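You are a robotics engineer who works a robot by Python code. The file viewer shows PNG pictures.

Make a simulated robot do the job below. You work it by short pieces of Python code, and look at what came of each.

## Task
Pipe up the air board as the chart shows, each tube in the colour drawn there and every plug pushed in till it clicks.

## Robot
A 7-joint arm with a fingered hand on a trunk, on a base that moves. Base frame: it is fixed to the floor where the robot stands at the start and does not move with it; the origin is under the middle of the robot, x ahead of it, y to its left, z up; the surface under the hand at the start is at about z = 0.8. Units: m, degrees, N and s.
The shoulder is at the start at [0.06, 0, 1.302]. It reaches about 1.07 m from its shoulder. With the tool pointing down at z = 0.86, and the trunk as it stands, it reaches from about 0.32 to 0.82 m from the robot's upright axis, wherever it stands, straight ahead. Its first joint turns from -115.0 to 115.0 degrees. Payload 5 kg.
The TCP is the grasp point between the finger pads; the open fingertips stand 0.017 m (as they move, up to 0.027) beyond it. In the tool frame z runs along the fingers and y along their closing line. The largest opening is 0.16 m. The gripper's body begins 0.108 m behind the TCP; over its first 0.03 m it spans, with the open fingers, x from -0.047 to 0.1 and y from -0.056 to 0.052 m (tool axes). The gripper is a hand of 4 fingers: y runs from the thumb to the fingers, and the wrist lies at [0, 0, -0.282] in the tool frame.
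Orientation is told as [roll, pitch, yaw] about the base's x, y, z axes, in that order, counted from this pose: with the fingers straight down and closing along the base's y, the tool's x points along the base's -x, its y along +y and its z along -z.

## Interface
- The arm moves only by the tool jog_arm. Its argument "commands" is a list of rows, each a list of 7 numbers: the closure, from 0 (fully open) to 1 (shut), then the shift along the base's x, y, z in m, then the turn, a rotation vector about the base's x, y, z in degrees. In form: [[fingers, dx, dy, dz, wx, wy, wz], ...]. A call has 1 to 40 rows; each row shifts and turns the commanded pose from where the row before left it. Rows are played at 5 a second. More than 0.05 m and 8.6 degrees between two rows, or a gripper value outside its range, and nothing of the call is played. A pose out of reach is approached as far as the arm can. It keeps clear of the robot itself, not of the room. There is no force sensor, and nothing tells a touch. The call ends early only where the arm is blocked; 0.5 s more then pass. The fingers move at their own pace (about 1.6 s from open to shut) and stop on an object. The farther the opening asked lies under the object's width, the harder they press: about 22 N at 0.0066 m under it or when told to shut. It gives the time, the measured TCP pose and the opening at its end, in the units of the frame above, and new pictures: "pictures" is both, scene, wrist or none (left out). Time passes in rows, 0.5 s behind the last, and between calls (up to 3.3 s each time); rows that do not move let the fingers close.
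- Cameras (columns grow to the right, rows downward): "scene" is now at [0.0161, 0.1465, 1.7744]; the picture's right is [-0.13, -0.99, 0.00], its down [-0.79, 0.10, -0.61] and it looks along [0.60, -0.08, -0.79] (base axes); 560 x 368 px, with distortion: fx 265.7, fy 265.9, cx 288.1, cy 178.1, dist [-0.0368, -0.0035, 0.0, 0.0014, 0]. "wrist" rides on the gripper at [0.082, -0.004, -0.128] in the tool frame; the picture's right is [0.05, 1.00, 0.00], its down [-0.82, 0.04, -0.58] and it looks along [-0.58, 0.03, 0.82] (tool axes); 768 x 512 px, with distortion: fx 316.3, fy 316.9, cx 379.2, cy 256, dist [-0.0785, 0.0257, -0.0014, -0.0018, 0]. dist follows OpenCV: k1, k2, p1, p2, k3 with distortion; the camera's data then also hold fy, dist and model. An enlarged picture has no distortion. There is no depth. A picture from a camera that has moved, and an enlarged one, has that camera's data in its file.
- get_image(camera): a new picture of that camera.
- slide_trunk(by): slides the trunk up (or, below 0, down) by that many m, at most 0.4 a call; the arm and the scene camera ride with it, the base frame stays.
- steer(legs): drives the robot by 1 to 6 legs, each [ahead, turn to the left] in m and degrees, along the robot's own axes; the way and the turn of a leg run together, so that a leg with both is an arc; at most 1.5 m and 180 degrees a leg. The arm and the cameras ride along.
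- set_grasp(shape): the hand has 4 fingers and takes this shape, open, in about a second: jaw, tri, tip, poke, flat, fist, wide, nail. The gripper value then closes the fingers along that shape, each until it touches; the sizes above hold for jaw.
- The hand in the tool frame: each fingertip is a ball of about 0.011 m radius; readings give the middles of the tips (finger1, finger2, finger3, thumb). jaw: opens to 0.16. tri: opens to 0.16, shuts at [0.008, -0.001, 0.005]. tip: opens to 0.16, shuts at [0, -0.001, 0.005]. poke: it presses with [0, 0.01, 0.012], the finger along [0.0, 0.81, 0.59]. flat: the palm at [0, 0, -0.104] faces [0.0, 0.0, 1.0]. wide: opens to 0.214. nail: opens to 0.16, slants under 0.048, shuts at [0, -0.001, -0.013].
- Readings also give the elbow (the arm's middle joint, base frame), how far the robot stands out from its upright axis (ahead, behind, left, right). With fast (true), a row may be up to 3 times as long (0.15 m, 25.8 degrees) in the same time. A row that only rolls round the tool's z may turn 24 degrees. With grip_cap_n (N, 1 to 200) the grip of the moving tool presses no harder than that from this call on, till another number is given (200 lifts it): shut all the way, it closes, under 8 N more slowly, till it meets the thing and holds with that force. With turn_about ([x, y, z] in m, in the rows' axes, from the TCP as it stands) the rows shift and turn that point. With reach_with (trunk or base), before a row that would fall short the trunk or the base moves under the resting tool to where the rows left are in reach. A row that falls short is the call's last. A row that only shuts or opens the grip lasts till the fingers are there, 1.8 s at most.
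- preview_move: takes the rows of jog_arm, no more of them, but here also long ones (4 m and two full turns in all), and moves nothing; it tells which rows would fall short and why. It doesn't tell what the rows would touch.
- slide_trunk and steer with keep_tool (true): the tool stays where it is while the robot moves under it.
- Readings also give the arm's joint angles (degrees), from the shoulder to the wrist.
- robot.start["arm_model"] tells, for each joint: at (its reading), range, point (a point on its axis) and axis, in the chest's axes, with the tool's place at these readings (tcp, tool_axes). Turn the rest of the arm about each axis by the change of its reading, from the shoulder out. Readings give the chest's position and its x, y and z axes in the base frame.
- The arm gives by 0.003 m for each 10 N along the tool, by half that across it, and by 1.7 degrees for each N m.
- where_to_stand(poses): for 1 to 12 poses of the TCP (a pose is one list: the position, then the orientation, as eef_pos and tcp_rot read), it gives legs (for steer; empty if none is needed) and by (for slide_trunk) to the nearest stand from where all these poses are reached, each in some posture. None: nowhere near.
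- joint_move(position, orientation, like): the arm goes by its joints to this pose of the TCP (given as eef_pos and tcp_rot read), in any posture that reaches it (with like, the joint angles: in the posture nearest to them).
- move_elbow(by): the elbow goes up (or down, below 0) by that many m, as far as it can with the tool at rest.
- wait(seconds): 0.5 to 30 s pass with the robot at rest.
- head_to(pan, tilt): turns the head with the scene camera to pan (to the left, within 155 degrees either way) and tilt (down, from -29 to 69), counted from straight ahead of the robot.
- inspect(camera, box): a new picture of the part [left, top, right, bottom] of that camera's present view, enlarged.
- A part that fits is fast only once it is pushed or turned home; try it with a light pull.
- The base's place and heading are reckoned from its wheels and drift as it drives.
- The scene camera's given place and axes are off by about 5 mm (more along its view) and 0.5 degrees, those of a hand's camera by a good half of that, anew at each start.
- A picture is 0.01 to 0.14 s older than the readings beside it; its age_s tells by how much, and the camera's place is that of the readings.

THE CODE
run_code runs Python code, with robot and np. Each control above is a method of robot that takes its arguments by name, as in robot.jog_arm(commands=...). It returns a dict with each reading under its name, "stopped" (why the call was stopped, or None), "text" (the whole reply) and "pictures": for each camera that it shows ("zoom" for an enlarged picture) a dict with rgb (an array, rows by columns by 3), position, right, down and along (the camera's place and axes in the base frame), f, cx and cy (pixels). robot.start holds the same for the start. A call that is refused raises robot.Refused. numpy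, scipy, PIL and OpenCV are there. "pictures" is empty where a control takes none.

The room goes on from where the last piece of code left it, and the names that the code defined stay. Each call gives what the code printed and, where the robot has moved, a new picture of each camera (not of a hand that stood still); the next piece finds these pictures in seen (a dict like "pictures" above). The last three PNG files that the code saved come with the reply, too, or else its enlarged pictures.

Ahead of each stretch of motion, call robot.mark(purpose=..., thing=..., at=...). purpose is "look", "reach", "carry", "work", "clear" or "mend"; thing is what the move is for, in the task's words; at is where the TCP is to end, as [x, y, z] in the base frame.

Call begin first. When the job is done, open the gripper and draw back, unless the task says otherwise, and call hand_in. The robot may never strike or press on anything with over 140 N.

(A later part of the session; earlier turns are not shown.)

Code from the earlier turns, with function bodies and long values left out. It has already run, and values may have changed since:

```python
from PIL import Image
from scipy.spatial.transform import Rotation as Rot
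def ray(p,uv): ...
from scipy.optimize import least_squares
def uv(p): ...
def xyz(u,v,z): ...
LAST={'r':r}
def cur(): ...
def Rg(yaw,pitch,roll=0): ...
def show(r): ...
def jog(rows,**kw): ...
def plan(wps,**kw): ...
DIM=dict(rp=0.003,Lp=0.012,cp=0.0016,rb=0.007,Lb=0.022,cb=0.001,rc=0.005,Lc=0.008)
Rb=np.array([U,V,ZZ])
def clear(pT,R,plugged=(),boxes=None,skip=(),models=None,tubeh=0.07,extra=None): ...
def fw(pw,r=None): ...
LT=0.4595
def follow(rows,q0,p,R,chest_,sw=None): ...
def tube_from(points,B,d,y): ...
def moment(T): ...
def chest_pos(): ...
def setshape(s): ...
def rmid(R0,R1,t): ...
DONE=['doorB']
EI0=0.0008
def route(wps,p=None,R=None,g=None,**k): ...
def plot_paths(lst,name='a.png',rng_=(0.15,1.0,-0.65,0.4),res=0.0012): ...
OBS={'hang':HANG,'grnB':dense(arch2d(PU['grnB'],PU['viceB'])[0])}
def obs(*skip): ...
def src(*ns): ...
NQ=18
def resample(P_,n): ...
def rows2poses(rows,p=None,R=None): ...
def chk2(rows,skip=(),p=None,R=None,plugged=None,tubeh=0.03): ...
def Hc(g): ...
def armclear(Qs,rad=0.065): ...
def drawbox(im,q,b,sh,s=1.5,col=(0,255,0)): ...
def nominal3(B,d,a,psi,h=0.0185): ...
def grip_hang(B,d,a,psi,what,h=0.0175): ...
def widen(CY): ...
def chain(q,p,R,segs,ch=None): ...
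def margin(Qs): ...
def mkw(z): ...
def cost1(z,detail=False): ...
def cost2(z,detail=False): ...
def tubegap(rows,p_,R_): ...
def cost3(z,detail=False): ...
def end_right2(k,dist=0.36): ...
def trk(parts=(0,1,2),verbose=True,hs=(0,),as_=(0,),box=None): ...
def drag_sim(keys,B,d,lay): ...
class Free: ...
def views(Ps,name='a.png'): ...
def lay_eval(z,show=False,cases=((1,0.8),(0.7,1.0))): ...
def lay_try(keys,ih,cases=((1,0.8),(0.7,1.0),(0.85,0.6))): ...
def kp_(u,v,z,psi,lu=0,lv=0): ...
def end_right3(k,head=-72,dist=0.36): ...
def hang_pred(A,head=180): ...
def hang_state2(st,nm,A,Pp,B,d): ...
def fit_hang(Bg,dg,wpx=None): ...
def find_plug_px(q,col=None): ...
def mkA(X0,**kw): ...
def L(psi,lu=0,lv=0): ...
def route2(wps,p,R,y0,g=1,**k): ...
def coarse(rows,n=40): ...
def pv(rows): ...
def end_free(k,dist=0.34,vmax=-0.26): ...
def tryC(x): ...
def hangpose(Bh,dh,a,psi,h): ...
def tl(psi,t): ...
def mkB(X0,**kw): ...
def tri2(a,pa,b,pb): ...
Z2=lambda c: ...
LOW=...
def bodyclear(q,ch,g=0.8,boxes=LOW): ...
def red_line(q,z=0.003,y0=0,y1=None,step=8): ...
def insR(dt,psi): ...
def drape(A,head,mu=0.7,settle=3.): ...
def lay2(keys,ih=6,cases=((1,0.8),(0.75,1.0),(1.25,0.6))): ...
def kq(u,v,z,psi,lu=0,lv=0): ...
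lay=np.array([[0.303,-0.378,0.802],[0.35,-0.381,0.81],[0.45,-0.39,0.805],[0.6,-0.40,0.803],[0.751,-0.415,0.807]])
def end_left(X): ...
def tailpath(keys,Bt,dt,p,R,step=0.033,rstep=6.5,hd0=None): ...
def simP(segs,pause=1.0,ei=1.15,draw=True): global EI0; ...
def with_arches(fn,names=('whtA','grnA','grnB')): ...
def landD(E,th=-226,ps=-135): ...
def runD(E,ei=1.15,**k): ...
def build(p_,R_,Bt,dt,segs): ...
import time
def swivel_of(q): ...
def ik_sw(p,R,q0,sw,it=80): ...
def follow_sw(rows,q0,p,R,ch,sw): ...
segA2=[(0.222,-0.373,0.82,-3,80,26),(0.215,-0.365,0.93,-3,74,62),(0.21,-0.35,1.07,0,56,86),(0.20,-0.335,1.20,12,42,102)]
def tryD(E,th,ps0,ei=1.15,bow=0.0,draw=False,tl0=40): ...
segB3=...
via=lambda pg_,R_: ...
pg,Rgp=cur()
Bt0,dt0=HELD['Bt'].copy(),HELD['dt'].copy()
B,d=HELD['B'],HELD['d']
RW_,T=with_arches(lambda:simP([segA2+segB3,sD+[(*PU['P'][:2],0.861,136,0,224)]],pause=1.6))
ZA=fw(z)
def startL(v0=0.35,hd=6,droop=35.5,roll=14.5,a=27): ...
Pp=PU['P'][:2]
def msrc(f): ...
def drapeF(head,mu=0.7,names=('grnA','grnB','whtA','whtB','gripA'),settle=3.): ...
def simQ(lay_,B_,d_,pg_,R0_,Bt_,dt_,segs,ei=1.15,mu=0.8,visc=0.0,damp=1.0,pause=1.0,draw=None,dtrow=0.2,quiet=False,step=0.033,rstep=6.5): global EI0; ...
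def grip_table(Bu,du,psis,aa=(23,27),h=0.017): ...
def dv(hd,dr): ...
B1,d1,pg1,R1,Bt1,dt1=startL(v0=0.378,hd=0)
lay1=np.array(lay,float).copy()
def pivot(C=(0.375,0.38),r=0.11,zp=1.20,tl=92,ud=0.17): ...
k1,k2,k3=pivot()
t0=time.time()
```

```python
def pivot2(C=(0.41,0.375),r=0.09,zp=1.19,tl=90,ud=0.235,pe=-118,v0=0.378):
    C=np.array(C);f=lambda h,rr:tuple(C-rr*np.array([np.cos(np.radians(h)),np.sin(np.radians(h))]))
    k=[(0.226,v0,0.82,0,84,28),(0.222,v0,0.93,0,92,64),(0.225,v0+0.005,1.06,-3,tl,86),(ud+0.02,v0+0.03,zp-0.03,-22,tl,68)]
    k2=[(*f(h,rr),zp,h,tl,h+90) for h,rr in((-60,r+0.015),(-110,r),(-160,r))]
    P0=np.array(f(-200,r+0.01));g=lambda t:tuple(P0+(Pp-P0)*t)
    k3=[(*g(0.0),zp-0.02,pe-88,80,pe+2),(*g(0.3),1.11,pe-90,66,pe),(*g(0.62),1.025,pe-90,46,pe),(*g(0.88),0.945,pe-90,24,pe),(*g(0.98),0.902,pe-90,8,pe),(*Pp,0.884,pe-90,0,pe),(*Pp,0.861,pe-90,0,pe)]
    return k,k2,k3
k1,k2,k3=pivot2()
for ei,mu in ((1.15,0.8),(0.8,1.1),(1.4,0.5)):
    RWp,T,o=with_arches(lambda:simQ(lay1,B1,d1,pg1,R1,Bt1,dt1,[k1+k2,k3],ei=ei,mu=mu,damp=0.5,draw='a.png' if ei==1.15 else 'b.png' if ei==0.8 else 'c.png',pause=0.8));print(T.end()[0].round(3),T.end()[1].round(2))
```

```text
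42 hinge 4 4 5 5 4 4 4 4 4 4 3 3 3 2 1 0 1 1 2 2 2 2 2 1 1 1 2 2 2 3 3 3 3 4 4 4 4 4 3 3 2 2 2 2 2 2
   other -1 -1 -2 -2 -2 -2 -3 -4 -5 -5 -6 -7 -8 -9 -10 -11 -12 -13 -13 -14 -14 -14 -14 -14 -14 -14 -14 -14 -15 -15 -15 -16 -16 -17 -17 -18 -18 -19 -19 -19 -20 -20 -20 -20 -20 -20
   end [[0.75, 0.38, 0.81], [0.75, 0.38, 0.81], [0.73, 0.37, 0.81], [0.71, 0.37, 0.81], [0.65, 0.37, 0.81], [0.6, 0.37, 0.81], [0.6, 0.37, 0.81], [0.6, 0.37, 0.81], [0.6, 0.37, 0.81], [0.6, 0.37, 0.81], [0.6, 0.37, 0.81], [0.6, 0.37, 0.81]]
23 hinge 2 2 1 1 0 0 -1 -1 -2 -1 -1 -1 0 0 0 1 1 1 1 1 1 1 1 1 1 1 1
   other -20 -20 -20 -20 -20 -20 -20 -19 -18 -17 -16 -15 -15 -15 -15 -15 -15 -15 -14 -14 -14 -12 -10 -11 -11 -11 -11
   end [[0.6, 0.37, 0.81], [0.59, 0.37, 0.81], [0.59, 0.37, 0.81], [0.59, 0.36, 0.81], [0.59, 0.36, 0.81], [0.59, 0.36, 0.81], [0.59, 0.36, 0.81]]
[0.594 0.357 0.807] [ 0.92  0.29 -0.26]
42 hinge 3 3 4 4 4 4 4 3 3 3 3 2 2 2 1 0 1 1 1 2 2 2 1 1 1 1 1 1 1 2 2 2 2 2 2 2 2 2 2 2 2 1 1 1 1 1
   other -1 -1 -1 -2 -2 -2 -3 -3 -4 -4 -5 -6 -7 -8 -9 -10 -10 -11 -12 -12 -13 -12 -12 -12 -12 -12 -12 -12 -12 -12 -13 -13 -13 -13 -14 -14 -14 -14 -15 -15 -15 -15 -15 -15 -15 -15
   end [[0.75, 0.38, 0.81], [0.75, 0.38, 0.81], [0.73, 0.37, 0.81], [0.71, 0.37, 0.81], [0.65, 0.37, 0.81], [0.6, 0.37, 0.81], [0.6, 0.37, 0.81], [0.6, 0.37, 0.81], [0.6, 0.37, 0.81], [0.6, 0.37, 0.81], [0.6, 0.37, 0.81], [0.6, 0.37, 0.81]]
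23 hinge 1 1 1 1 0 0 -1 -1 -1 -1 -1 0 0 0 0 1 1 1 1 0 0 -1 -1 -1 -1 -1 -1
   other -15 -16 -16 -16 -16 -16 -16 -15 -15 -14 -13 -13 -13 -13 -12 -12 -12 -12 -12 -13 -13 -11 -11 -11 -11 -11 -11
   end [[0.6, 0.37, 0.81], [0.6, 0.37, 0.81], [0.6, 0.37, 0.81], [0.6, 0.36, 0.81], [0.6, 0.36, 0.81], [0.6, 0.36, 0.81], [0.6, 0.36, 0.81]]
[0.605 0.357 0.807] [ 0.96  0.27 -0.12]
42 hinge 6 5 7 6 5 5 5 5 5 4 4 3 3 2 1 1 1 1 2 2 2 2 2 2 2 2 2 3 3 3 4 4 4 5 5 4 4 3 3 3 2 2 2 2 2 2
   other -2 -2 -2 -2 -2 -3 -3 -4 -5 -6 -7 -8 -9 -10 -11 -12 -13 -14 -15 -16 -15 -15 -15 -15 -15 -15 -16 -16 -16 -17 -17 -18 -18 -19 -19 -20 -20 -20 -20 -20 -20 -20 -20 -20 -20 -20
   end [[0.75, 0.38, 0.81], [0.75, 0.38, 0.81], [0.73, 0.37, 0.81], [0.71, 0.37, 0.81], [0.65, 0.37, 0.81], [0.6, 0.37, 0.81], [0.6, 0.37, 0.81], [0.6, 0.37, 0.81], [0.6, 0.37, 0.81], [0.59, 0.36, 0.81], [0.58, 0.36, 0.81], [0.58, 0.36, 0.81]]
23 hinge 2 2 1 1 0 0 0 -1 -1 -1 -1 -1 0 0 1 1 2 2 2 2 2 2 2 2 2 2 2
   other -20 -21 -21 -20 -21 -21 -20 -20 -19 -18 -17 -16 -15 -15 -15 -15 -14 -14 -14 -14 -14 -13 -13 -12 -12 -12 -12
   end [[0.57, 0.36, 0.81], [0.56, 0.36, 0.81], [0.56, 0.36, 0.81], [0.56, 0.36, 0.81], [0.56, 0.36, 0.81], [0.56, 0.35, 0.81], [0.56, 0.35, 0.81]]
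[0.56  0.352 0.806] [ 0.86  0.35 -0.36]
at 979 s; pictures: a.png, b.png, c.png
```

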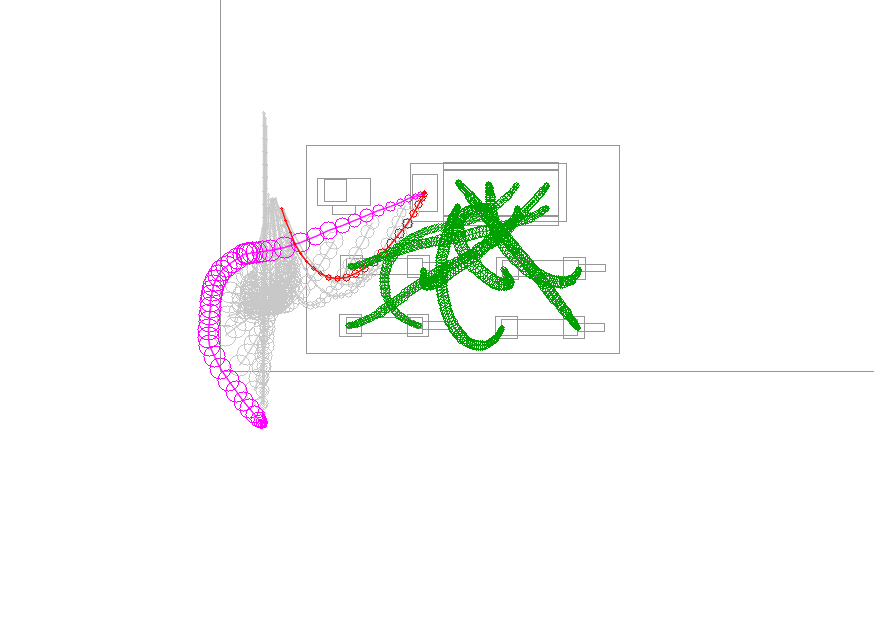

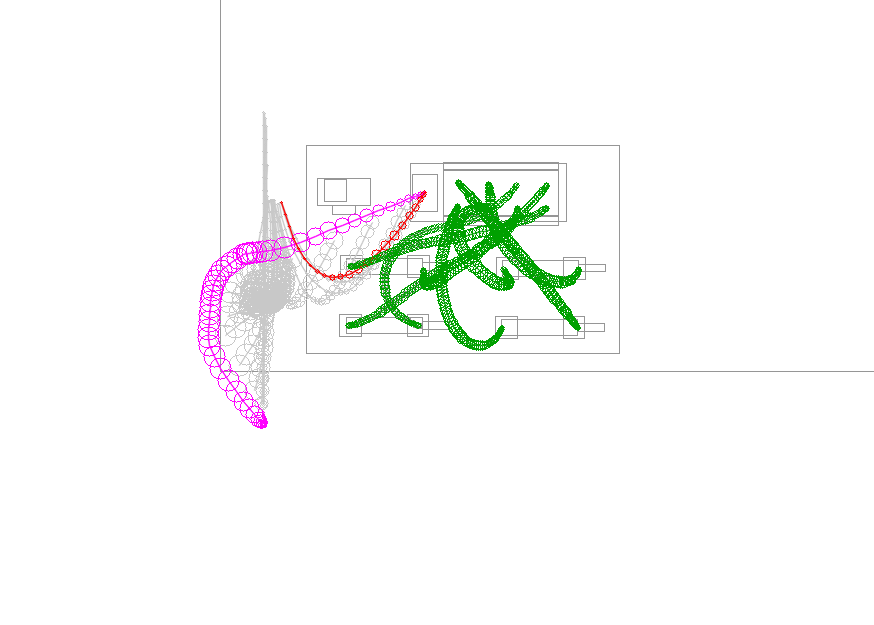

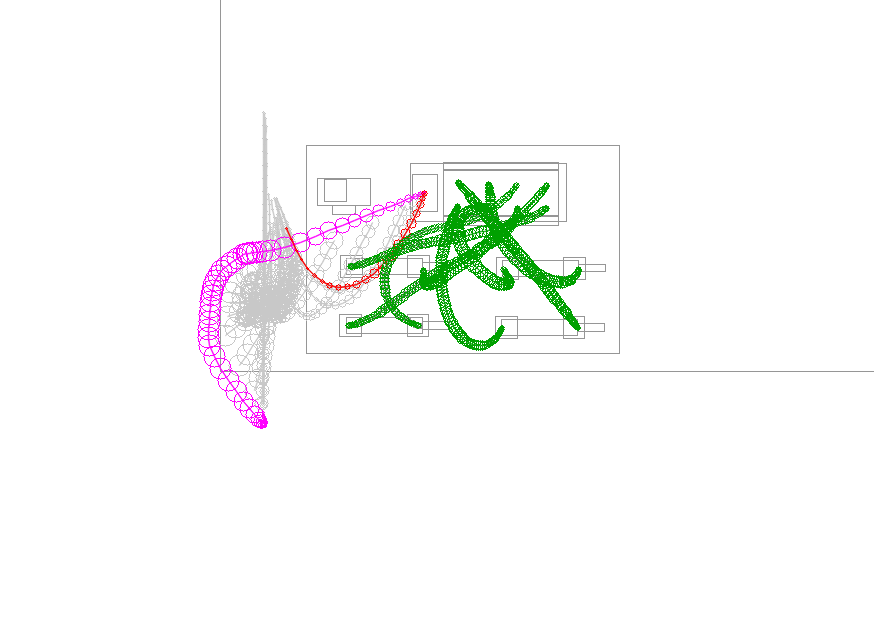

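```python
wps=[(xyz(0.33,0.17,1.21),Rg(-72,5),0.0),(xyz(0.34,-0.15,1.21),Rg(-72,15),0.0),(xyz(0.17,-0.37,1.10),Rg(-72,35),0.0),(xyz(0.12,-0.40,1.0),Rg(-72,42),0.0)]
rows=route(wps,step=0.045,rstep=7.5);c=chk2(rows)
p,R=cur();Q=follow_sw(rows,LAST['r']['joint angles'],p,R,chest_pos(),0);print(Q[::5].round(0).tolist(),Q[-1].round(0));armclear(Q)
T_=obs();print(min(np.linalg.norm((pu_+np.vstack(list(Hc(0.).values()))[:,:3]@Ru_.T)[:,None]-T_[None],axis=2).min() for pu_,Ru_ in rows2poses(rows,p,R)))
if c>0.03 and pv(rows):
    robot.mark(purpose='mend',thing='dropped red tube',at=list(map(float,wps[-1][0])));r=jog(rows)
```

```text
rigid 250 256 266 281 298 314 317 315 318 315 314 318 315 316 317 315 314 315 319 309 280 245 208 189 ('f3', 'table')
[[-76.0, 11.0, -0.0, 125.0, -13.0, 51.0, 44.0, 1.0], [-45.0, -2.0, 0.0, 125.0, -13.0, 65.0, 7.0, 1.0], [-6.0, -2.0, 0.0, 124.0, -8.0, 71.0, -37.0, 1.0], [28.0, 11.0, -0.0, 114.0, -10.0, 84.0, -77.0, 1.0], [53.0, 36.0, -0.0, 97.0, -19.0, 97.0, -106.0, 1.0]] [  59.   52.   -0.   88.  -21.   98. -111.    1.]
 arm 430 427 422 419 415 404 390 380 375 376 384 391 401 418 436 453 460 458 456 454 452 441 403 384 | elbow [ 0.06 -0.31  1.49] wrist [ 0.12 -0.59  1.21]
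0.14171045943289148
24 every row is in reach
t 984.2 stop None uvz [ 0.1202 -0.4029  1.0015] rot [0.1, 42.4, -72.0] open 0.1589 q [51.2, 52.4, -11.9, 87.8, -14.7, 100.6, -119.2] chest [-0.0748, 0.001, 1.2751]
at 984 s; pictures: scene, wrist
```

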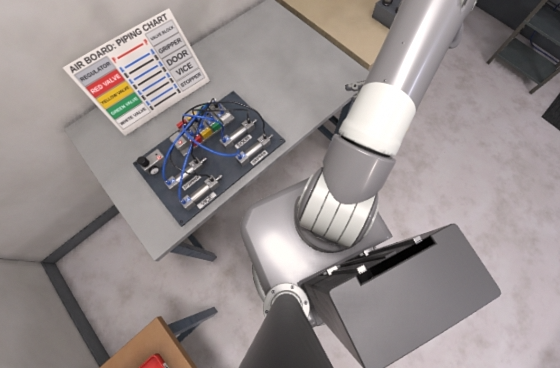

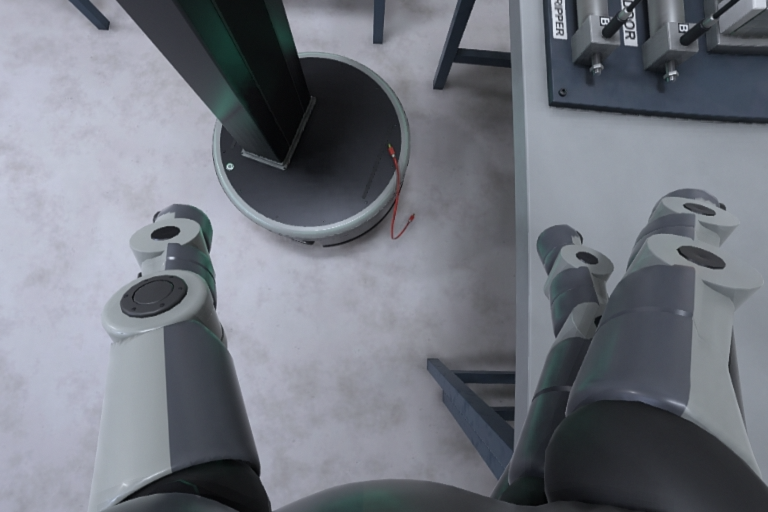

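```python
z=robot.inspect(camera='wrist',box=[322,138,478,242])['pictures']['zoom'];Image.fromarray(z['rgb']).save('a.png');ZB=fw(z);print(uv(ZB['position']))
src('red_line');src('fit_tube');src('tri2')
```

```text
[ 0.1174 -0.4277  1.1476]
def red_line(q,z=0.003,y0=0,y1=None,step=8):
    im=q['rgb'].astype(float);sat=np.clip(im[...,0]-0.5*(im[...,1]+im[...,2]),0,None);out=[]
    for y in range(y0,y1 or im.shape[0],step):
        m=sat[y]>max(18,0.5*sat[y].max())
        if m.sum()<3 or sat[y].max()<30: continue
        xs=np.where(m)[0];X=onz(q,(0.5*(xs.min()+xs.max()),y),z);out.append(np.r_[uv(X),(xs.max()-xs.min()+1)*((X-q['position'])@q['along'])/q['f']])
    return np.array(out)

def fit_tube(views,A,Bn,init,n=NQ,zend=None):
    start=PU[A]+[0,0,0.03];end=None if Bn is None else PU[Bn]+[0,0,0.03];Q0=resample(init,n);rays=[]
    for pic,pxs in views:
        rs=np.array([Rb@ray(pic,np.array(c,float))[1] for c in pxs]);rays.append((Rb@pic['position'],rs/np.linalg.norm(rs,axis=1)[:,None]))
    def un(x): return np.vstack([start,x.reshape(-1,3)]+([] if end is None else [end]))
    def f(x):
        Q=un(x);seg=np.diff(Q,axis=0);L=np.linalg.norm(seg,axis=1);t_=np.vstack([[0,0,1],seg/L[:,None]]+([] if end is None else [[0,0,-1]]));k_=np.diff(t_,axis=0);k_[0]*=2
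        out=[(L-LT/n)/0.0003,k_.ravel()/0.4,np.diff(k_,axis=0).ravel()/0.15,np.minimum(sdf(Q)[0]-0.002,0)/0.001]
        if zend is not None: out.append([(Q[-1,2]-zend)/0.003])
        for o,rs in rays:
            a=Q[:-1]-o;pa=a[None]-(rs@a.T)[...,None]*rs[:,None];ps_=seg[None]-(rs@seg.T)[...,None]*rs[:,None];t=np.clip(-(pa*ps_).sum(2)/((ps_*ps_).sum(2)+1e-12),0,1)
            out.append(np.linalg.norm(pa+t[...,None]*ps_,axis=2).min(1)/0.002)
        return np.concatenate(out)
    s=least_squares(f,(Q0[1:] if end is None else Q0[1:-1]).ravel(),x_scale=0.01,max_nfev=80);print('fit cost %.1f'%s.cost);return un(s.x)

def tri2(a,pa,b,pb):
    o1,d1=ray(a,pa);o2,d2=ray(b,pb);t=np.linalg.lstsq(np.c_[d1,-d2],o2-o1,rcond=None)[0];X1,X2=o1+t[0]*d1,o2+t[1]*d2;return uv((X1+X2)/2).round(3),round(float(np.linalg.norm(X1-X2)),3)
at 984 s; pictures: a.png
```

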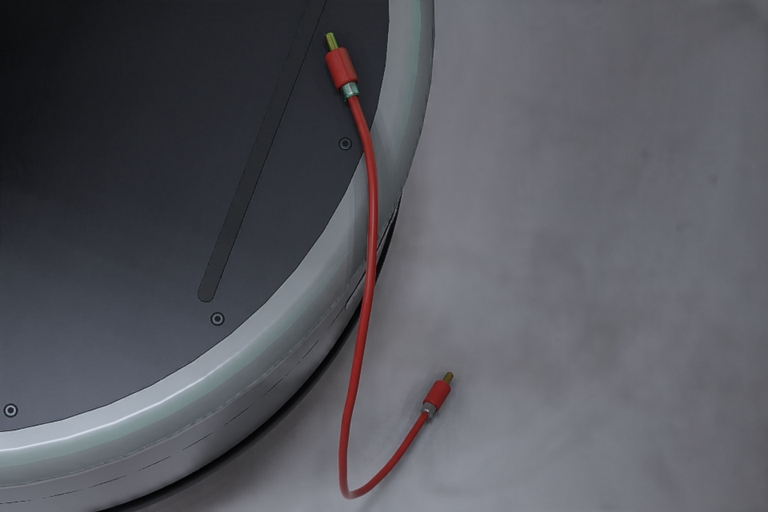

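```python
print(tri2(ZA,(315,130),ZB,(330,33)),tri2(ZA,(341,200),ZB,(352,97)),tri2(ZA,(455,213),ZB,(425,417)),tri2(ZA,(488,160),ZB,(451,372)))
def fit_free(views,init,ends,n=NQ):
    Q0=resample(np.array(init),n);rays=[]
    for pic,pxs in views:
        rs=np.array([Rb@ray(pic,np.array(c,float))[1] for c in pxs]);rays.append((Rb@pic['position'],rs/np.linalg.norm(rs,axis=1)[:,None]))
    def f(x):
        Q=x.reshape(-1,3);seg=np.diff(Q,axis=0);L_=np.linalg.norm(seg,axis=1);t_=seg/L_[:,None];k_=np.diff(t_,axis=0)
        out=[(L_-LT/n)/0.0005,k_.ravel()/0.6,np.diff(k_,axis=0).ravel()/0.15,(Q[0]-ends[0])/0.003,(Q[-1]-ends[1])/0.003]
        for o,rs in rays:
            a=Q[:-1]-o;pa=a[None]-(rs@a.T)[...,None]*rs[:,None];ps_=seg[None]-(rs@seg.T)[...,None]*rs[:,None];t=np.clip(-(pa*ps_).sum(2)/((ps_*ps_).sum(2)+1e-12),0,1)
            out.append(np.linalg.norm(pa+t[...,None]*ps_,axis=2).min(1)/0.002)
        return np.concatenate(out)
    s=least_squares(f,Q0.ravel(),x_scale=0.01,max_nfev=100);print('fit cost %.1f'%s.cost);return s.x.reshape(-1,3)
VA=(ZA,[(350,222),(357,245),(361,280),(361,310),(359,350),(352,385),(344,411),(365,360),(382,330),(400,303),(425,262)])
VB=(ZB,[(368,150),(374,200),(372,260),(365,320),(354,380),(344,440),(343,480),(351,496),(375,482),(400,452)])
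e0=tri2(ZA,(341,200),ZB,(352,97))[0];e1=tri2(ZA,(455,213),ZB,(425,417))[0]
QF=fit_free([VA,VB],[e0,(0.19,-0.11,0.25),(0.187,-0.2,0.21),(0.185,-0.26,0.12),(0.21,-0.24,0.04),e1],(e0,e1))
print(QF.round(3));print(np.hypot(QF[:,0]+0.0708,QF[:,1]-0.0269).round(3))
```

```text
(array([0.161, 0.011, 0.272]), 0.001) (array([ 0.176, -0.03 ,  0.274]), 0.001) (array([ 0.255, -0.164,  0.021]), 0.0) (array([ 0.276, -0.126,  0.012]), 0.001)
fit cost 2.0
[[ 0.177 -0.029  0.274]
 [ 0.185 -0.054  0.275]
 [ 0.19  -0.079  0.276]
 [ 0.191 -0.104  0.274]
 [ 0.191 -0.129  0.27 ]
 [ 0.189 -0.153  0.262]
 [ 0.187 -0.176  0.251]
 [ 0.184 -0.197  0.236]
 [ 0.183 -0.214  0.217]
 [ 0.182 -0.228  0.196]
 [ 0.183 -0.238  0.172]
 [ 0.186 -0.243  0.147]
 [ 0.19  -0.244  0.122]
 [ 0.197 -0.24   0.098]
 [ 0.207 -0.232  0.076]
 [ 0.218 -0.22   0.057]
 [ 0.23  -0.203  0.041]
 [ 0.243 -0.185  0.029]
 [ 0.255 -0.164  0.021]]
[0.254 0.268 0.281 0.293 0.305 0.316 0.328 0.339 0.35  0.359 0.367 0.373 0.376 0.378 0.38  0.38  0.379 0.378 0.378]
at 984 s; pictures: none, as the robot has not moved
```

```python
LOW['rleg']=[0.345,0.39,-0.70,-0.65,0,0.77];LOW['rtable']=[0.3,1.3,-1.6,-0.73,0.0,0.85]
q=LAST['r']['joint angles'];ch=chest_pos()
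print([ (round(dz,2),)+bodyclear(q,ch+[0,0,dz])[0] for dz in np.arange(0,-0.71,-0.1)])
tg=(QF[10]-QF[8]);tg/=np.linalg.norm(tg)
for yawd in (0,12,22):
  for pit in (50,58):
    Rp=Rg(-72+yawd,pit);Xg=xyz(*QF[9]);pt=Xg-Rp@np.array([0,0,-0.008])
    for S_z in (0.62,0.56):
        c_=np.r_[ch[:2],S_z];qq,ok=ik_sw(pt-c_,Rp,q,0);print(yawd,pit,S_z,qq.round(0),ok,bodyclear(qq,c_),'tube in tool',(Rp.T@Rb.T@tg).round(2))
```

```text
[(np.float64(0.0), np.float64(0.19), 'f3', 'table'), (np.float64(-0.1), np.float64(0.1), 'f32', 'table'), (np.float64(-0.2), np.float64(0.051), 'f32', 'table'), (np.float64(-0.3), np.float64(0.058), 'f12', 'table'), (np.float64(-0.4), np.float64(0.124), 'f12', 'table'), (np.float64(-0.5), np.float64(0.13), 'palm', 'table'), (np.float64(-0.6), np.float64(0.138), 'fore', 'table'), (np.float64(-0.7), np.float64(0.134), 'upper', 'table')]
0 50 0.62 [  48.   65.   -0.  104.    1.   71. -104.] True ((np.float64(0.096), 'upper', 'table'), array([ 0.1346, -0.33  ,  0.7488])) tube in tool [-0.98  0.01  0.21]
0 50 0.56 [  48.   56.   -0.  108.   -1.   75. -104.] True ((np.float64(0.106), 'upper', 'table'), array([ 0.1254, -0.3092,  0.741 ])) tube in tool [-0.98  0.01  0.21]
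0 58 0.62 [  49.   70.   -0.   97.   -4.   83. -109.] True ((np.float64(0.105), 'upper', 'table'), array([ 0.1325, -0.3421,  0.7145])) tube in tool [-1.    0.01  0.08]
0 58 0.56 [  49.   62.   -0.  102.   -5.   87. -109.] True ((np.float64(0.113), 'upper', 'table'), array([ 0.1257, -0.3259,  0.708 ])) tube in tool [-1.    0.01  0.08]
12 50 0.62 [  43.   66.   -0.  101.   -7.   74. -106.] True ((np.float64(0.069), 'upper', 'table'), array([ 0.1628, -0.3178,  0.7443])) tube in tool [-0.97 -0.09  0.22]
12 50 0.56 [  43.   57.   -0.  106.   -8.   79. -107.] True ((np.float64(0.08), 'upper', 'table'), array([ 0.1525, -0.2988,  0.7359])) tube in tool [-0.97 -0.09  0.22]
12 58 0.62 [  44.   71.   -0.   94.  -11.   87. -111.] True ((np.float64(0.077), 'upper', 'table'), array([ 0.1635, -0.3288,  0.7091])) tube in tool [-0.99 -0.09  0.08]
12 58 0.56 [  44.   63.   -0.   99.  -13.   90. -112.] True ((np.float64(0.087), 'upper', 'table'), array([ 0.1558, -0.3141,  0.7023])) tube in tool [-0.99 -0.09  0.08]
22 50 0.62 [  39.   66.   -0.   99.  -12.   76. -108.] True ((np.float64(0.047), 'upper', 'table'), array([ 0.1857, -0.3054,  0.7415])) tube in tool [-0.96 -0.16  0.24]
22 50 0.56 [  39.   58.   -0.  104.  -14.   80. -109.] True ((np.float64(0.06), 'upper', 'table'), array([ 0.1743, -0.2876,  0.7329])) tube in tool [-0.96 -0.16  0.24]
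22 58 0.62 [  40.   71.   -0.   92.  -17.   89. -113.] True ((np.float64(0.056), 'upper', 'table'), array([ 0.1885, -0.3153,  0.7058])) tube in tool [-0.98 -0.16  0.1 ]
22 58 0.56 [  40.   63.   -0.   97.  -18.   92. -114.] True ((np.float64(0.066), 'upper', 'table'), array([ 0.18  , -0.3017,  0.6988])) tube in tool [-0.98 -0.16  0.1 ]
at 984 s; pictures: none, as the robot has not moved
```

```python
robot.mark(purpose='mend',thing='dropped red tube',at=list(map(float,xyz(*QF[9]))))
setshape('nail')
r=robot.slide_trunk(by=-0.4);LAST['r']=r;show(r)
if not r['stopped']:
    r=robot.slide_trunk(by=-0.29);LAST['r']=r;show(r)
print(LAST['r']['text'])
```

```text
t 991.0 stop None uvz [ 0.1185 -0.4033  0.603 ] rot [0.2, 42.0, -72.1] open 0.1589 q [50.3, 52.3, -13.1, 88.0, -14.0, 100.5, -119.8] chest [-0.0752, 0.0003, 0.8752]
t 995.2 stop None uvz [ 0.1182 -0.404   0.3138] rot [0.2, 42.1, -72.1] open 0.1589 q [50.4, 52.3, -12.9, 88.0, -14.1, 100.5, -119.7] chest [-0.0755, 0.0007, 0.586]
clock: 995.2
eef_pos: [0.2373, -0.3477, 0.3138]
tcp_rot: [0.2, 42.1, -72.1]
opening: 0.1589
shape: nail
fingertips: [[0.0299, 0.1239, -0.0143], [-0.0002, 0.0907, 0.0067], [-0.0299, 0.125, -0.0143], [0.0002, -0.0927, 0.0044]]
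joint angles: [50.4, 52.3, -12.9, 88.0, -14.1, 100.5, -119.7]
elbow: [0.1866, -0.2614, 0.791]
trunk travel left (down, up): [-0.195, 0.795]
robot x, y, heading: [-0.0756, 0.0037, 0.0]
stands out: [0.459, 0.302, 0.345, 0.596]
chest position: [-0.0755, 0.0007, 0.586]
chest axes: [[1.0, 0.0012, -0.0001], [-0.0012, 1.0, 0.0001], [0.0001, -0.0001, 1.0]]
head pan, tilt: [-24.9, 68.7]
at 995 s; pictures: scene, wrist
```

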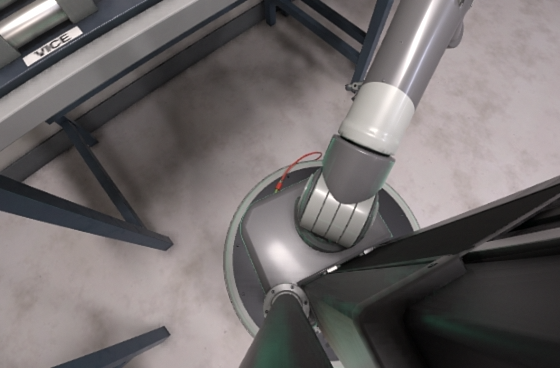

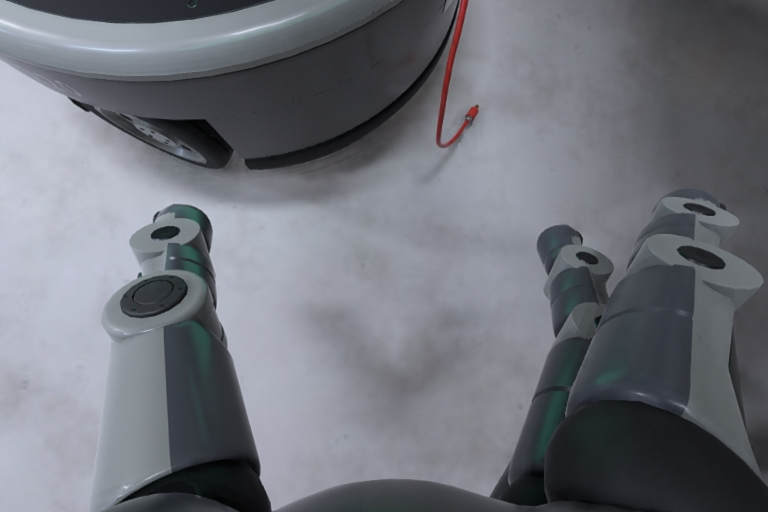

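```python
w=fw(seen['wrist'])
def red_px(q,step=12,ymin=0,ymax=None,xr=None):
    im=q['rgb'].astype(float);sat=np.clip(im[...,0]-0.5*(im[...,1]+im[...,2]),0,None);out=[]
    if xr: sat[:,:xr[0]]=0;sat[:,xr[1]:]=0
    for y in range(ymin,ymax or im.shape[0],step):
        m=sat[y]>max(25,0.5*sat[y].max())
        if m.sum()<2: continue
        xs=np.where(m)[0]
        if xs.max()-xs.min()+1>m.sum()+3: continue
        out.append((0.5*(xs.min()+xs.max()),y,xs.max()-xs.min()+1))
    return np.array(out)
pc=red_px(w,ymin=2,ymax=100);print(pc.tolist());VC=(w,[c[:2] for c in pc]+[(439,135),(444,146),(458,138)])
QF=fit_free([VA,VB,VC],QF,(e0,e1));print(QF[7:12].round(4))
Rp=Rg(-72+12,58);Xg=xyz(*QF[9]);pt=Xg-Rp@np.array([0,0,-0.008]);ps_=pt-0.045*Rp[:,2]
rows=route([(ps_-0.05*Rp[:,2],rmid(cur()[1],Rp,0.8),0.6),(ps_,Rp,0.8)],step=0.03,rstep=6)
pv(rows);print(robot.preview_move(commands=rows+[[0.8]+list(0.045*Rp[:,2])+[0,0,0]])['text'])
print(uv(pt))
```

```text
[[464.0, 2.0, 7.0], [461.5, 14.0, 6.0], [458.5, 26.0, 6.0], [455.5, 38.0, 6.0], [452.5, 50.0, 6.0], [449.5, 62.0, 6.0], [447.5, 74.0, 6.0], [445.0, 86.0, 5.0], [443.0, 98.0, 5.0]]
fit cost 5.2
[[ 0.185  -0.1948  0.2315]
 [ 0.1829 -0.2113  0.2121]
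 [ 0.1823 -0.2245  0.1903]
 [ 0.1834 -0.2343  0.1668]
 [ 0.1862 -0.2404  0.1421]]
8 every row is in reach
would fall short: row 9 (row 9: the arm would meet the robot's body; short by 0.021 m and 0.0 degrees; no clear posture reaches the last pose from here; it does with the base -0.1 m ahead and 0.0 to the left; it does with the tool turned by [-4.0, 7.0, 13.0] degrees about the base axes; with reach_with the robot looks for a place from which the rows are in reach)
fingertips at the last pose, as now bent (base frame): [[0.345, -0.085, 0.217], [0.316, -0.1, 0.182], [0.363, -0.112, 0.167], [0.158, -0.194, 0.183]]
[ 0.1809 -0.2179  0.1861]
at 999 s; pictures: scene, wrist
```

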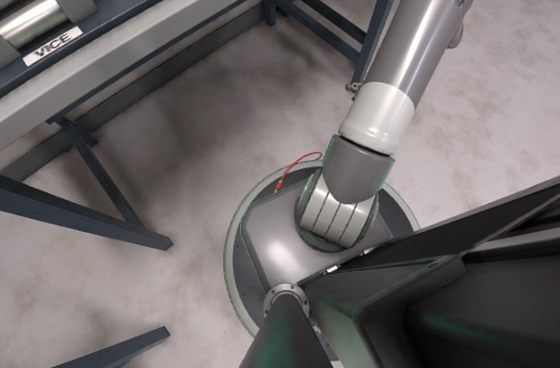

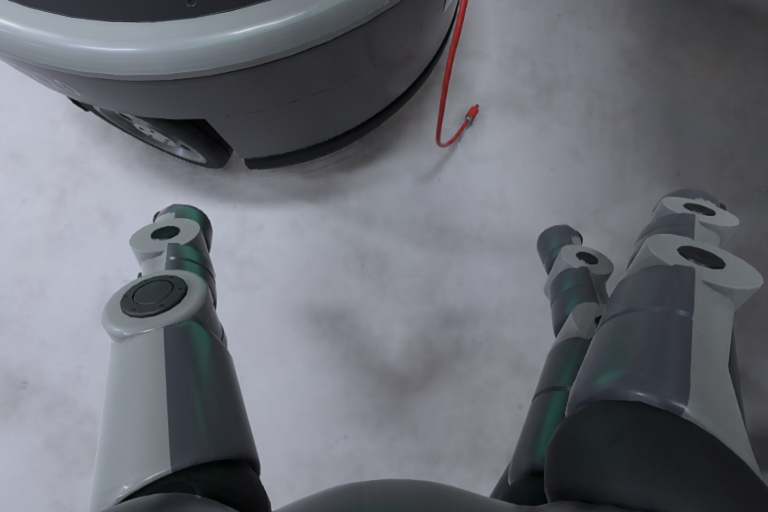

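```python
p,R=cur();ch=chest_pos();Q=follow(rows,LAST['r']['joint angles'],p,R,ch);print([bodyclear(q_,ch)[0] for q_ in Q[::2]])
r=jog(rows+[[0.8,0,0,0,0,0,0]]*2)
print(r['fingertips']);print(robot.preview_move(commands=[[0.8]+list(0.045*Rp[:,2])+[0,0,0]])['text'])
```

```text
[(np.float64(0.125), 'upper', 'table'), (np.float64(0.098), 'upper', 'table'), (np.float64(0.077), 'upper', 'table'), (np.float64(0.068), 'upper', 'table')]
t 1005.6 stop None uvz [ 0.1885 -0.2551  0.2075] rot [0.0, 58.0, -59.9] open 0.0444 q [40.7, 66.4, -5.2, 91.6, -12.0, 96.5, -117.1] chest [-0.0755, 0.0007, 0.5859]
[[0.0303, 0.1226, -0.0126], [-0.0003, 0.027, -0.0117], [-0.0299, 0.125, -0.0143], [-0.0003, -0.034, -0.0131]]
every row is in reach
fingertips at the last pose, as now bent (base frame): [[0.344, -0.084, 0.217], [0.269, -0.146, 0.191], [0.363, -0.112, 0.167], [0.22, -0.177, 0.193]]
at 1006 s; pictures: scene, wrist
```

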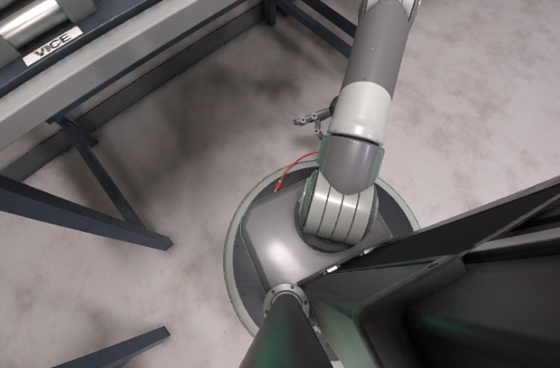

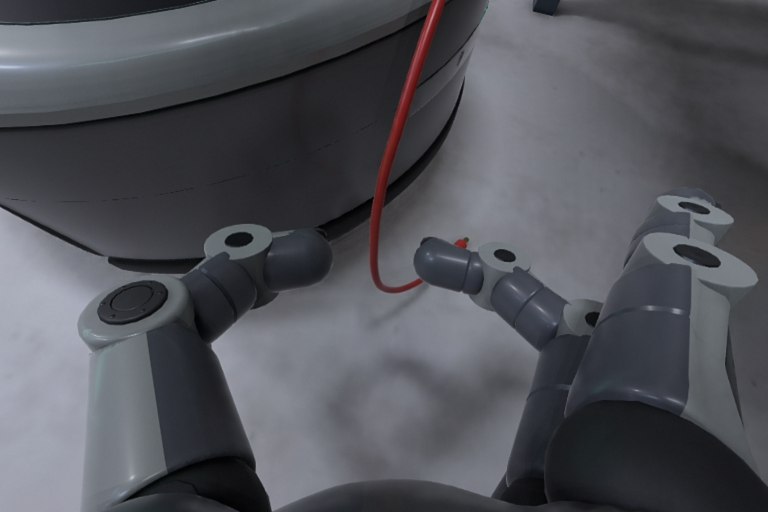

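```python
w=fw(seen['wrist']);pc=red_px(w,ymin=4,ymax=270,step=16,xr=(350,455));VD=(w,[c[:2] for c in pc]+[(382,288),(398,289)])
QF=fit_free([VA,VB,VC,VD,VD],QF,(e0,e1));p,R=cur()
QT=(QF@Rb-p)@R;print(QT[6:13].round(4))
z=fw(robot.inspect(camera='wrist',box=[310,140,460,240])['pictures']['zoom']);pz=red_px(z,step=60,ymin=10)
print([(round(float(z['f']*0.006/c[2]),3),(R.T@(z['position']+ray(z,c[:2])[1]*(z['f']*0.006/c[2])/(ray(z,c[:2])[1]@z['along'])-p)).round(4).tolist()) for c in pz])
Image.fromarray(z['rgb']).save('a.png')
```

```text
fit cost 6.9
[[ 0.0723  0.0162  0.0474]
 [ 0.0493  0.0092  0.039 ]
 [ 0.0249  0.0031  0.0343]
 [-0.0003 -0.0007  0.0335]
 [-0.0256 -0.0018  0.0367]
 [-0.05   -0.0006  0.0441]
 [-0.0724  0.0035  0.0556]]
[(0.171, [0.032, 0.0068, 0.0507]), (0.177, [0.0247, 0.0053, 0.0533]), (0.184, [0.0168, 0.0038, 0.0562]), (0.191, [0.0083, 0.0025, 0.0592]), (0.195, [0.0008, 0.0013, 0.0587]), (0.204, [-0.0088, 0.0004, 0.062]), (0.208, [-0.0172, -0.0006, 0.0615]), (0.213, [-0.0259, -0.0012, 0.061]), (0.223, [-0.0377, -0.0014, 0.0648])]
at 1010 s; pictures: a.png
```

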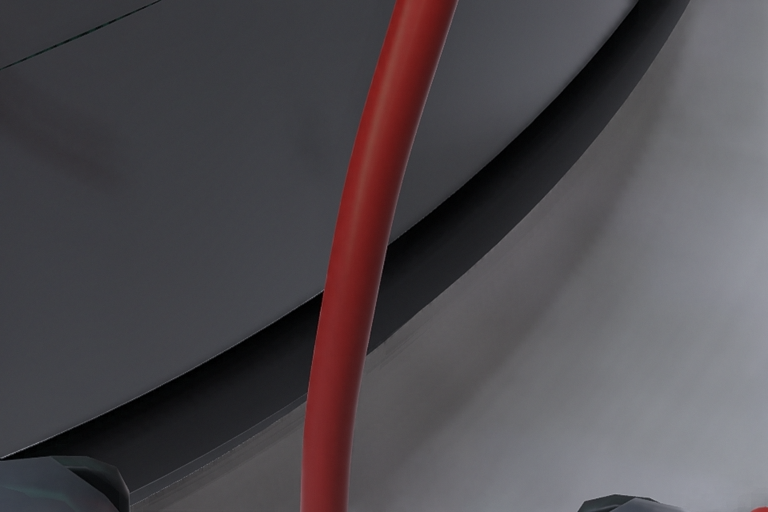

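```python
from scipy.ndimage import map_coordinates
def width_at(q,c,nrm,half=60,along=8):
    im=q['rgb'].astype(float);c=np.array(c,float);nrm=np.array(nrm,float)/np.linalg.norm(nrm);tg=np.array([-nrm[1],nrm[0]]);s=np.arange(-half,half+0.01,0.25)
    pr=np.mean([[map_coordinates(im[...,k],[c[1]+s*nrm[1]+t*tg[1],c[0]+s*nrm[0]+t*tg[0]],order=1) for k in range(3)] for t in np.linspace(-along,along,9)],0)
    sat=pr[0]-0.5*(pr[1]+pr[2]);bg=np.median(np.r_[sat[:12],sat[-12:]]);sat=sat-bg;m=np.where(sat>0.25*sat.max())[0];out=[]
    for i,sg in((m[0],1),(m[-1],-1)):
        lev=0.5*sat[i+sg*10];j=i-sg*16
        while sat[j]<lev: j+=sg
        out.append(s[j]-sg*0.25*(sat[j]-lev)/(sat[j]-sat[j-sg]+1e-9))
    return out[1]-out[0],c+nrm*0.5*(out[0]+out[1])
def tube_depths(q,D=0.006,step=60,ymin=20,xr=None):
    pz=red_px(q,step=step//3,ymin=ymin-10,xr=xr);f_=np.polyfit(pz[:,1],pz[:,0],3);p,R=cur();out=[]
    for y in np.arange(ymin,pz[-1,1]-5,step):
        sl=np.polyval(np.polyder(f_),y);wd,c=width_at(q,(np.polyval(f_,y),y),(1,-sl),half=int(pz[:,2].max()*0.9+8));rr=ray(q,c)[1];rr=rr/np.linalg.norm(rr);cs=rr@q['along']
        X=q['position']+rr*(q['f']*D/wd)/cs;out.append(np.r_[R.T@(X-p),wd])
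    return np.array(out)
print(tube_depths(z).round(4));print(DIM)
z2=fw(robot.inspect(camera='wrist',box=[360,215,488,300])['pictures']['zoom']);Image.fromarray(z2['rgb']).save('a.png')
```

```text
[[ 0.033   0.0064  0.0431 58.3042]
 [ 0.027   0.0049  0.0424 57.3218]
 [ 0.0207  0.0034  0.0417 56.2867]
 [ 0.014   0.0021  0.0416 55.0708]
 [ 0.0068  0.0011  0.042  53.6793]
 [ 0.0005  0.0002  0.0398 53.1218]
 [-0.009  -0.0006  0.0433 50.7831]
 [-0.0186 -0.0011  0.0458 48.8127]]
{'rp': 0.00293, 'Lp': 0.0129, 'cp': 0.0016, 'rb': 0.007, 'Lb': 0.022, 'cb': 0.0013, 'rc': 0.005, 'Lc': 0.008}
at 1013 s; pictures: a.png
```

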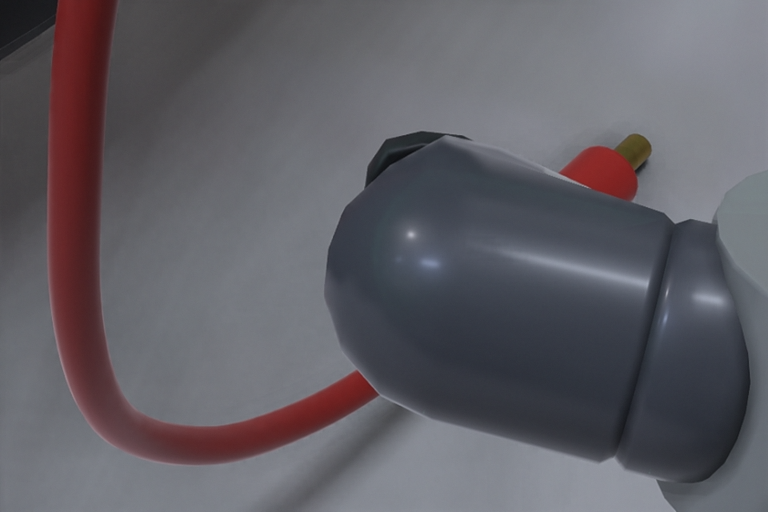

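```python
p,R=cur();pt=p+R@np.array([0,0.001,0.047])
rows=plan([(pt,R,0.865)],step=0.014)
if pv(rows):
    r=jog(rows+[[0.865,0,0,0,0,0,0]],grip_cap_n=8);print(r['fingertips'])
    z=fw(robot.inspect(camera='wrist',box=[312,200,440,300])['pictures']['zoom']);Image.fromarray(z['rgb']).save('a.png');print(tube_depths(z,D=0.0059).round(4))
```

```text
5 every row is in reach
t 1018.5 stop None uvz [ 0.1834 -0.2166  0.1848] rot [0.0, 58.0, -59.9] open 0.0221 q [39.7, 67.3, -4.6, 96.7, -7.5, 88.6, -114.8] chest [-0.0755, 0.0008, 0.5859]
[[0.0303, 0.1226, -0.0126], [0.0, 0.0204, -0.0125], [-0.0299, 0.1215, -0.0111], [-0.0006, -0.0242, -0.0142]]
Traceback (most recent call last):
  File "code532", line 5, in <module>
    z=fw(robot.inspect(camera='wrist',box=[312,200,440,300])['pictures']['zoom']);Image.fromarray(z['rgb']).save('a.png');print(tube_depths(z,D=0.0059).round(4))
                                                                                                                                ~~~~~~~~~~~^^^^^^^^^^^^
  File "code531", line 14, in tube_depths
    sl=np.polyval(np.polyder(f_),y);wd,c=width_at(q,(np.polyval(f_,y),y),(1,-sl),half=int(pz[:,2].max()*0.9+8));rr=ray(q,c)[1];rr=rr/np.linalg.norm(rr);cs=rr@q['along']
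                                         ~~~~~~~~^^^^^^^^^^^^^^^^^^^^^^^^^^^^^^^^^^^^^^^^^^^^^^^^^^^^^^^^^^^^^^
  File "code531", line 8, in width_at
    while sat[j]<lev: j+=sg
          ~~~^^^
IndexError: index 573 is out of bounds for axis 0 with size 561
at 1019 s; pictures: scene, wrist, a.png
```

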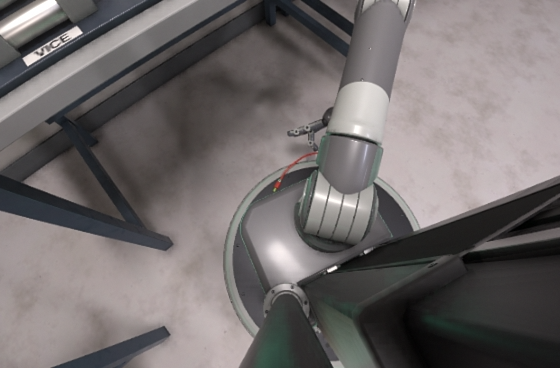

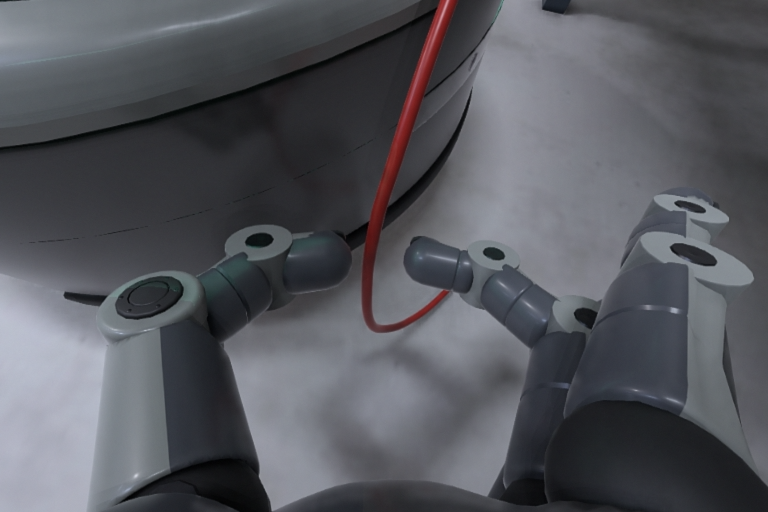

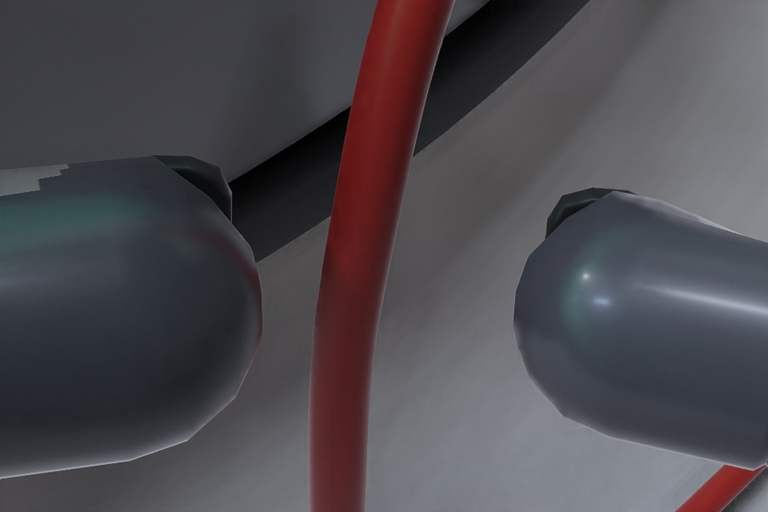

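```python
o=tube_depths(z,D=0.0059,xr=(280,480));print(o.round(4))
p,R=cur();QT=(QF@Rb-p)@R;print(QT[7:12].round(4))
```

```text
[[ 0.022   0.0009 -0.0061 73.04  ]
 [ 0.0166 -0.0002 -0.0063 71.3981]
 [ 0.0107 -0.0011 -0.0061 69.5461]
 [ 0.0036 -0.0019 -0.0045 66.9327]
 [-0.0028 -0.0026 -0.0046 65.2535]
 [-0.0098 -0.0033 -0.0043 63.3791]
 [-0.0176 -0.0037 -0.0035 61.276 ]
 [-0.0258 -0.0038 -0.0028 59.2625]
 [-0.0356 -0.0037 -0.0011 56.7619]]
[[ 0.048   0.0061 -0.0059]
 [ 0.0236 -0.     -0.0105]
 [-0.0016 -0.0039 -0.0114]
 [-0.0269 -0.005  -0.0082]
 [-0.0513 -0.0037 -0.0008]]
at 1019 s; pictures: none, as the robot has not moved
```

```python
p,R=cur();dp=R@np.array([0,-0.001,0.002])
r=jog([[0.88]+list(map(float,dp))+[0,0,0]]+[[1,0,0,0,0,0,0]]*3,grip_cap_n=8);print(r['fingertips'])
z=fw(robot.inspect(camera='wrist',box=[312,200,440,300])['pictures']['zoom']);Image.fromarray(z['rgb']).save('a.png')
```

```text
t 1022.3 stop None uvz [ 0.181  -0.2148  0.1825] rot [0.0, 58.0, -59.9] open 0.0001 q [39.8, 67.4, -4.6, 97.0, -7.3, 88.3, -114.8] chest [-0.0755, 0.0008, 0.5859]
[[0.0294, 0.1165, -0.0064], [0.0005, 0.0082, -0.0112], [-0.0303, 0.1107, -0.0032], [-0.0001, -0.0136, -0.0134]]
at 1023 s; pictures: scene, wrist, a.png
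```

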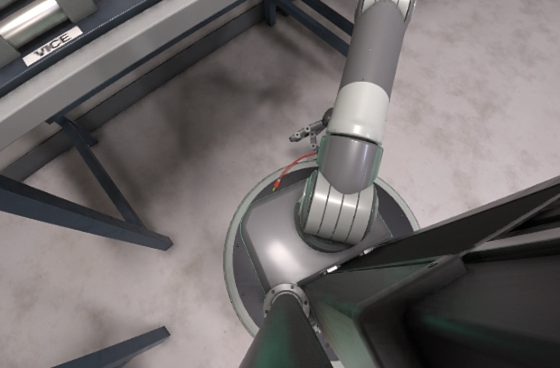

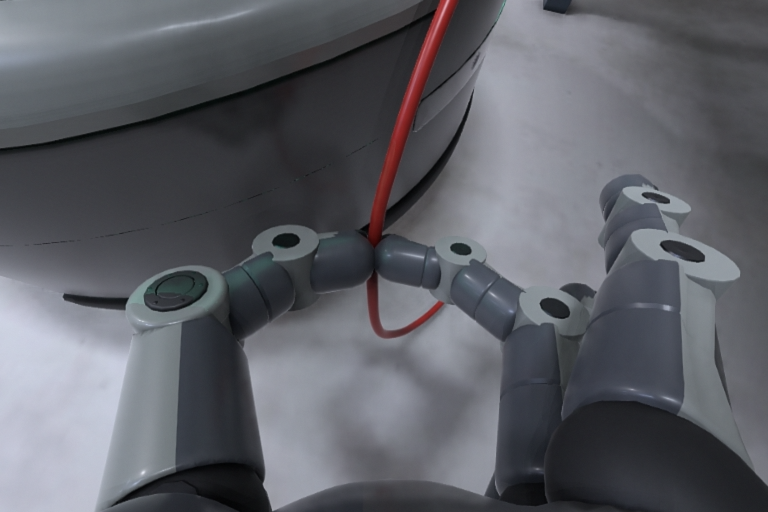

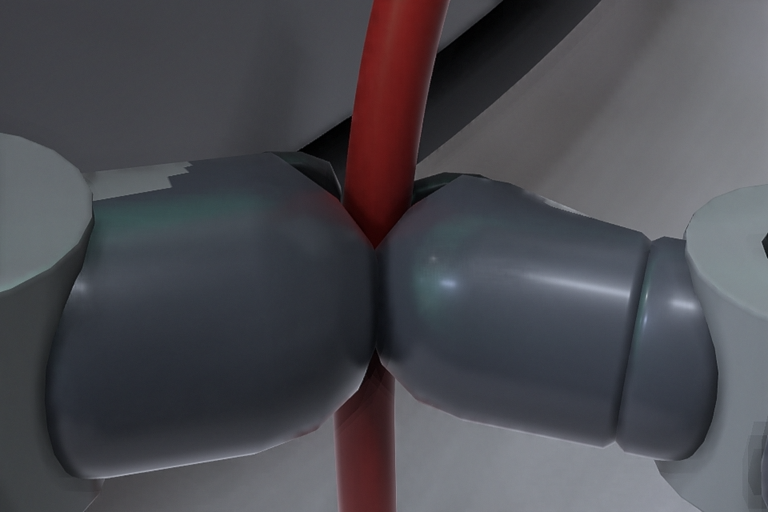

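```python
p,R=cur();dp=R@np.array([0,0,0.0085])
rows=[[0.89,0,0,0,0,0,0]]+[[0.89]+list(map(float,dp))+[0,0,0]]*2
print(robot.preview_move(commands=rows)['text'])
r=jog(rows+[[0.89,0,0,0,0,0,0]],grip_cap_n=10);print(r['fingertips'])
z=fw(robot.inspect(camera='wrist',box=[312,200,440,300])['pictures']['zoom']);Image.fromarray(z['rgb']).save('a.png')
try: print(tube_depths(z,D=0.0059,xr=(280,500)).round(4))
except Exception as e: print(e)
```

```text
every row is in reach
fingertips at the last pose, as now bent (base frame): [[0.303, -0.07, 0.196], [0.243, -0.139, 0.18], [0.318, -0.098, 0.146], [0.225, -0.152, 0.181]]
t 1028.3 stop None uvz [ 0.1788 -0.2002  0.1756] rot [0.0, 58.0, -59.9] open 0.0181 q [39.5, 67.8, -4.3, 98.9, -5.7, 85.4, -114.1] chest [-0.0755, 0.0008, 0.5859]
[[0.031, 0.1244, -0.014], [-0.0001, 0.0185, -0.0116], [-0.0294, 0.1241, -0.015], [0.0007, -0.0214, -0.0134]]
[[ 0.0303  0.0018 -0.0229 85.06  ]
 [ 0.026   0.0005 -0.0239 83.8394]
 [ 0.0212 -0.0007 -0.0239 81.8725]
 [ 0.0159 -0.0018 -0.0238 79.734 ]
 [ 0.0098 -0.0027 -0.0229 77.0151]
 [ 0.0032 -0.0035 -0.0218 74.1823]
 [-0.0045 -0.0044 -0.0199 70.8578]
 [-0.0099 -0.0051 -0.0213 69.8461]
 [-0.0176 -0.0056 -0.0204 67.2665]]
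at 1029 s; pictures: scene, wrist, a.png
```

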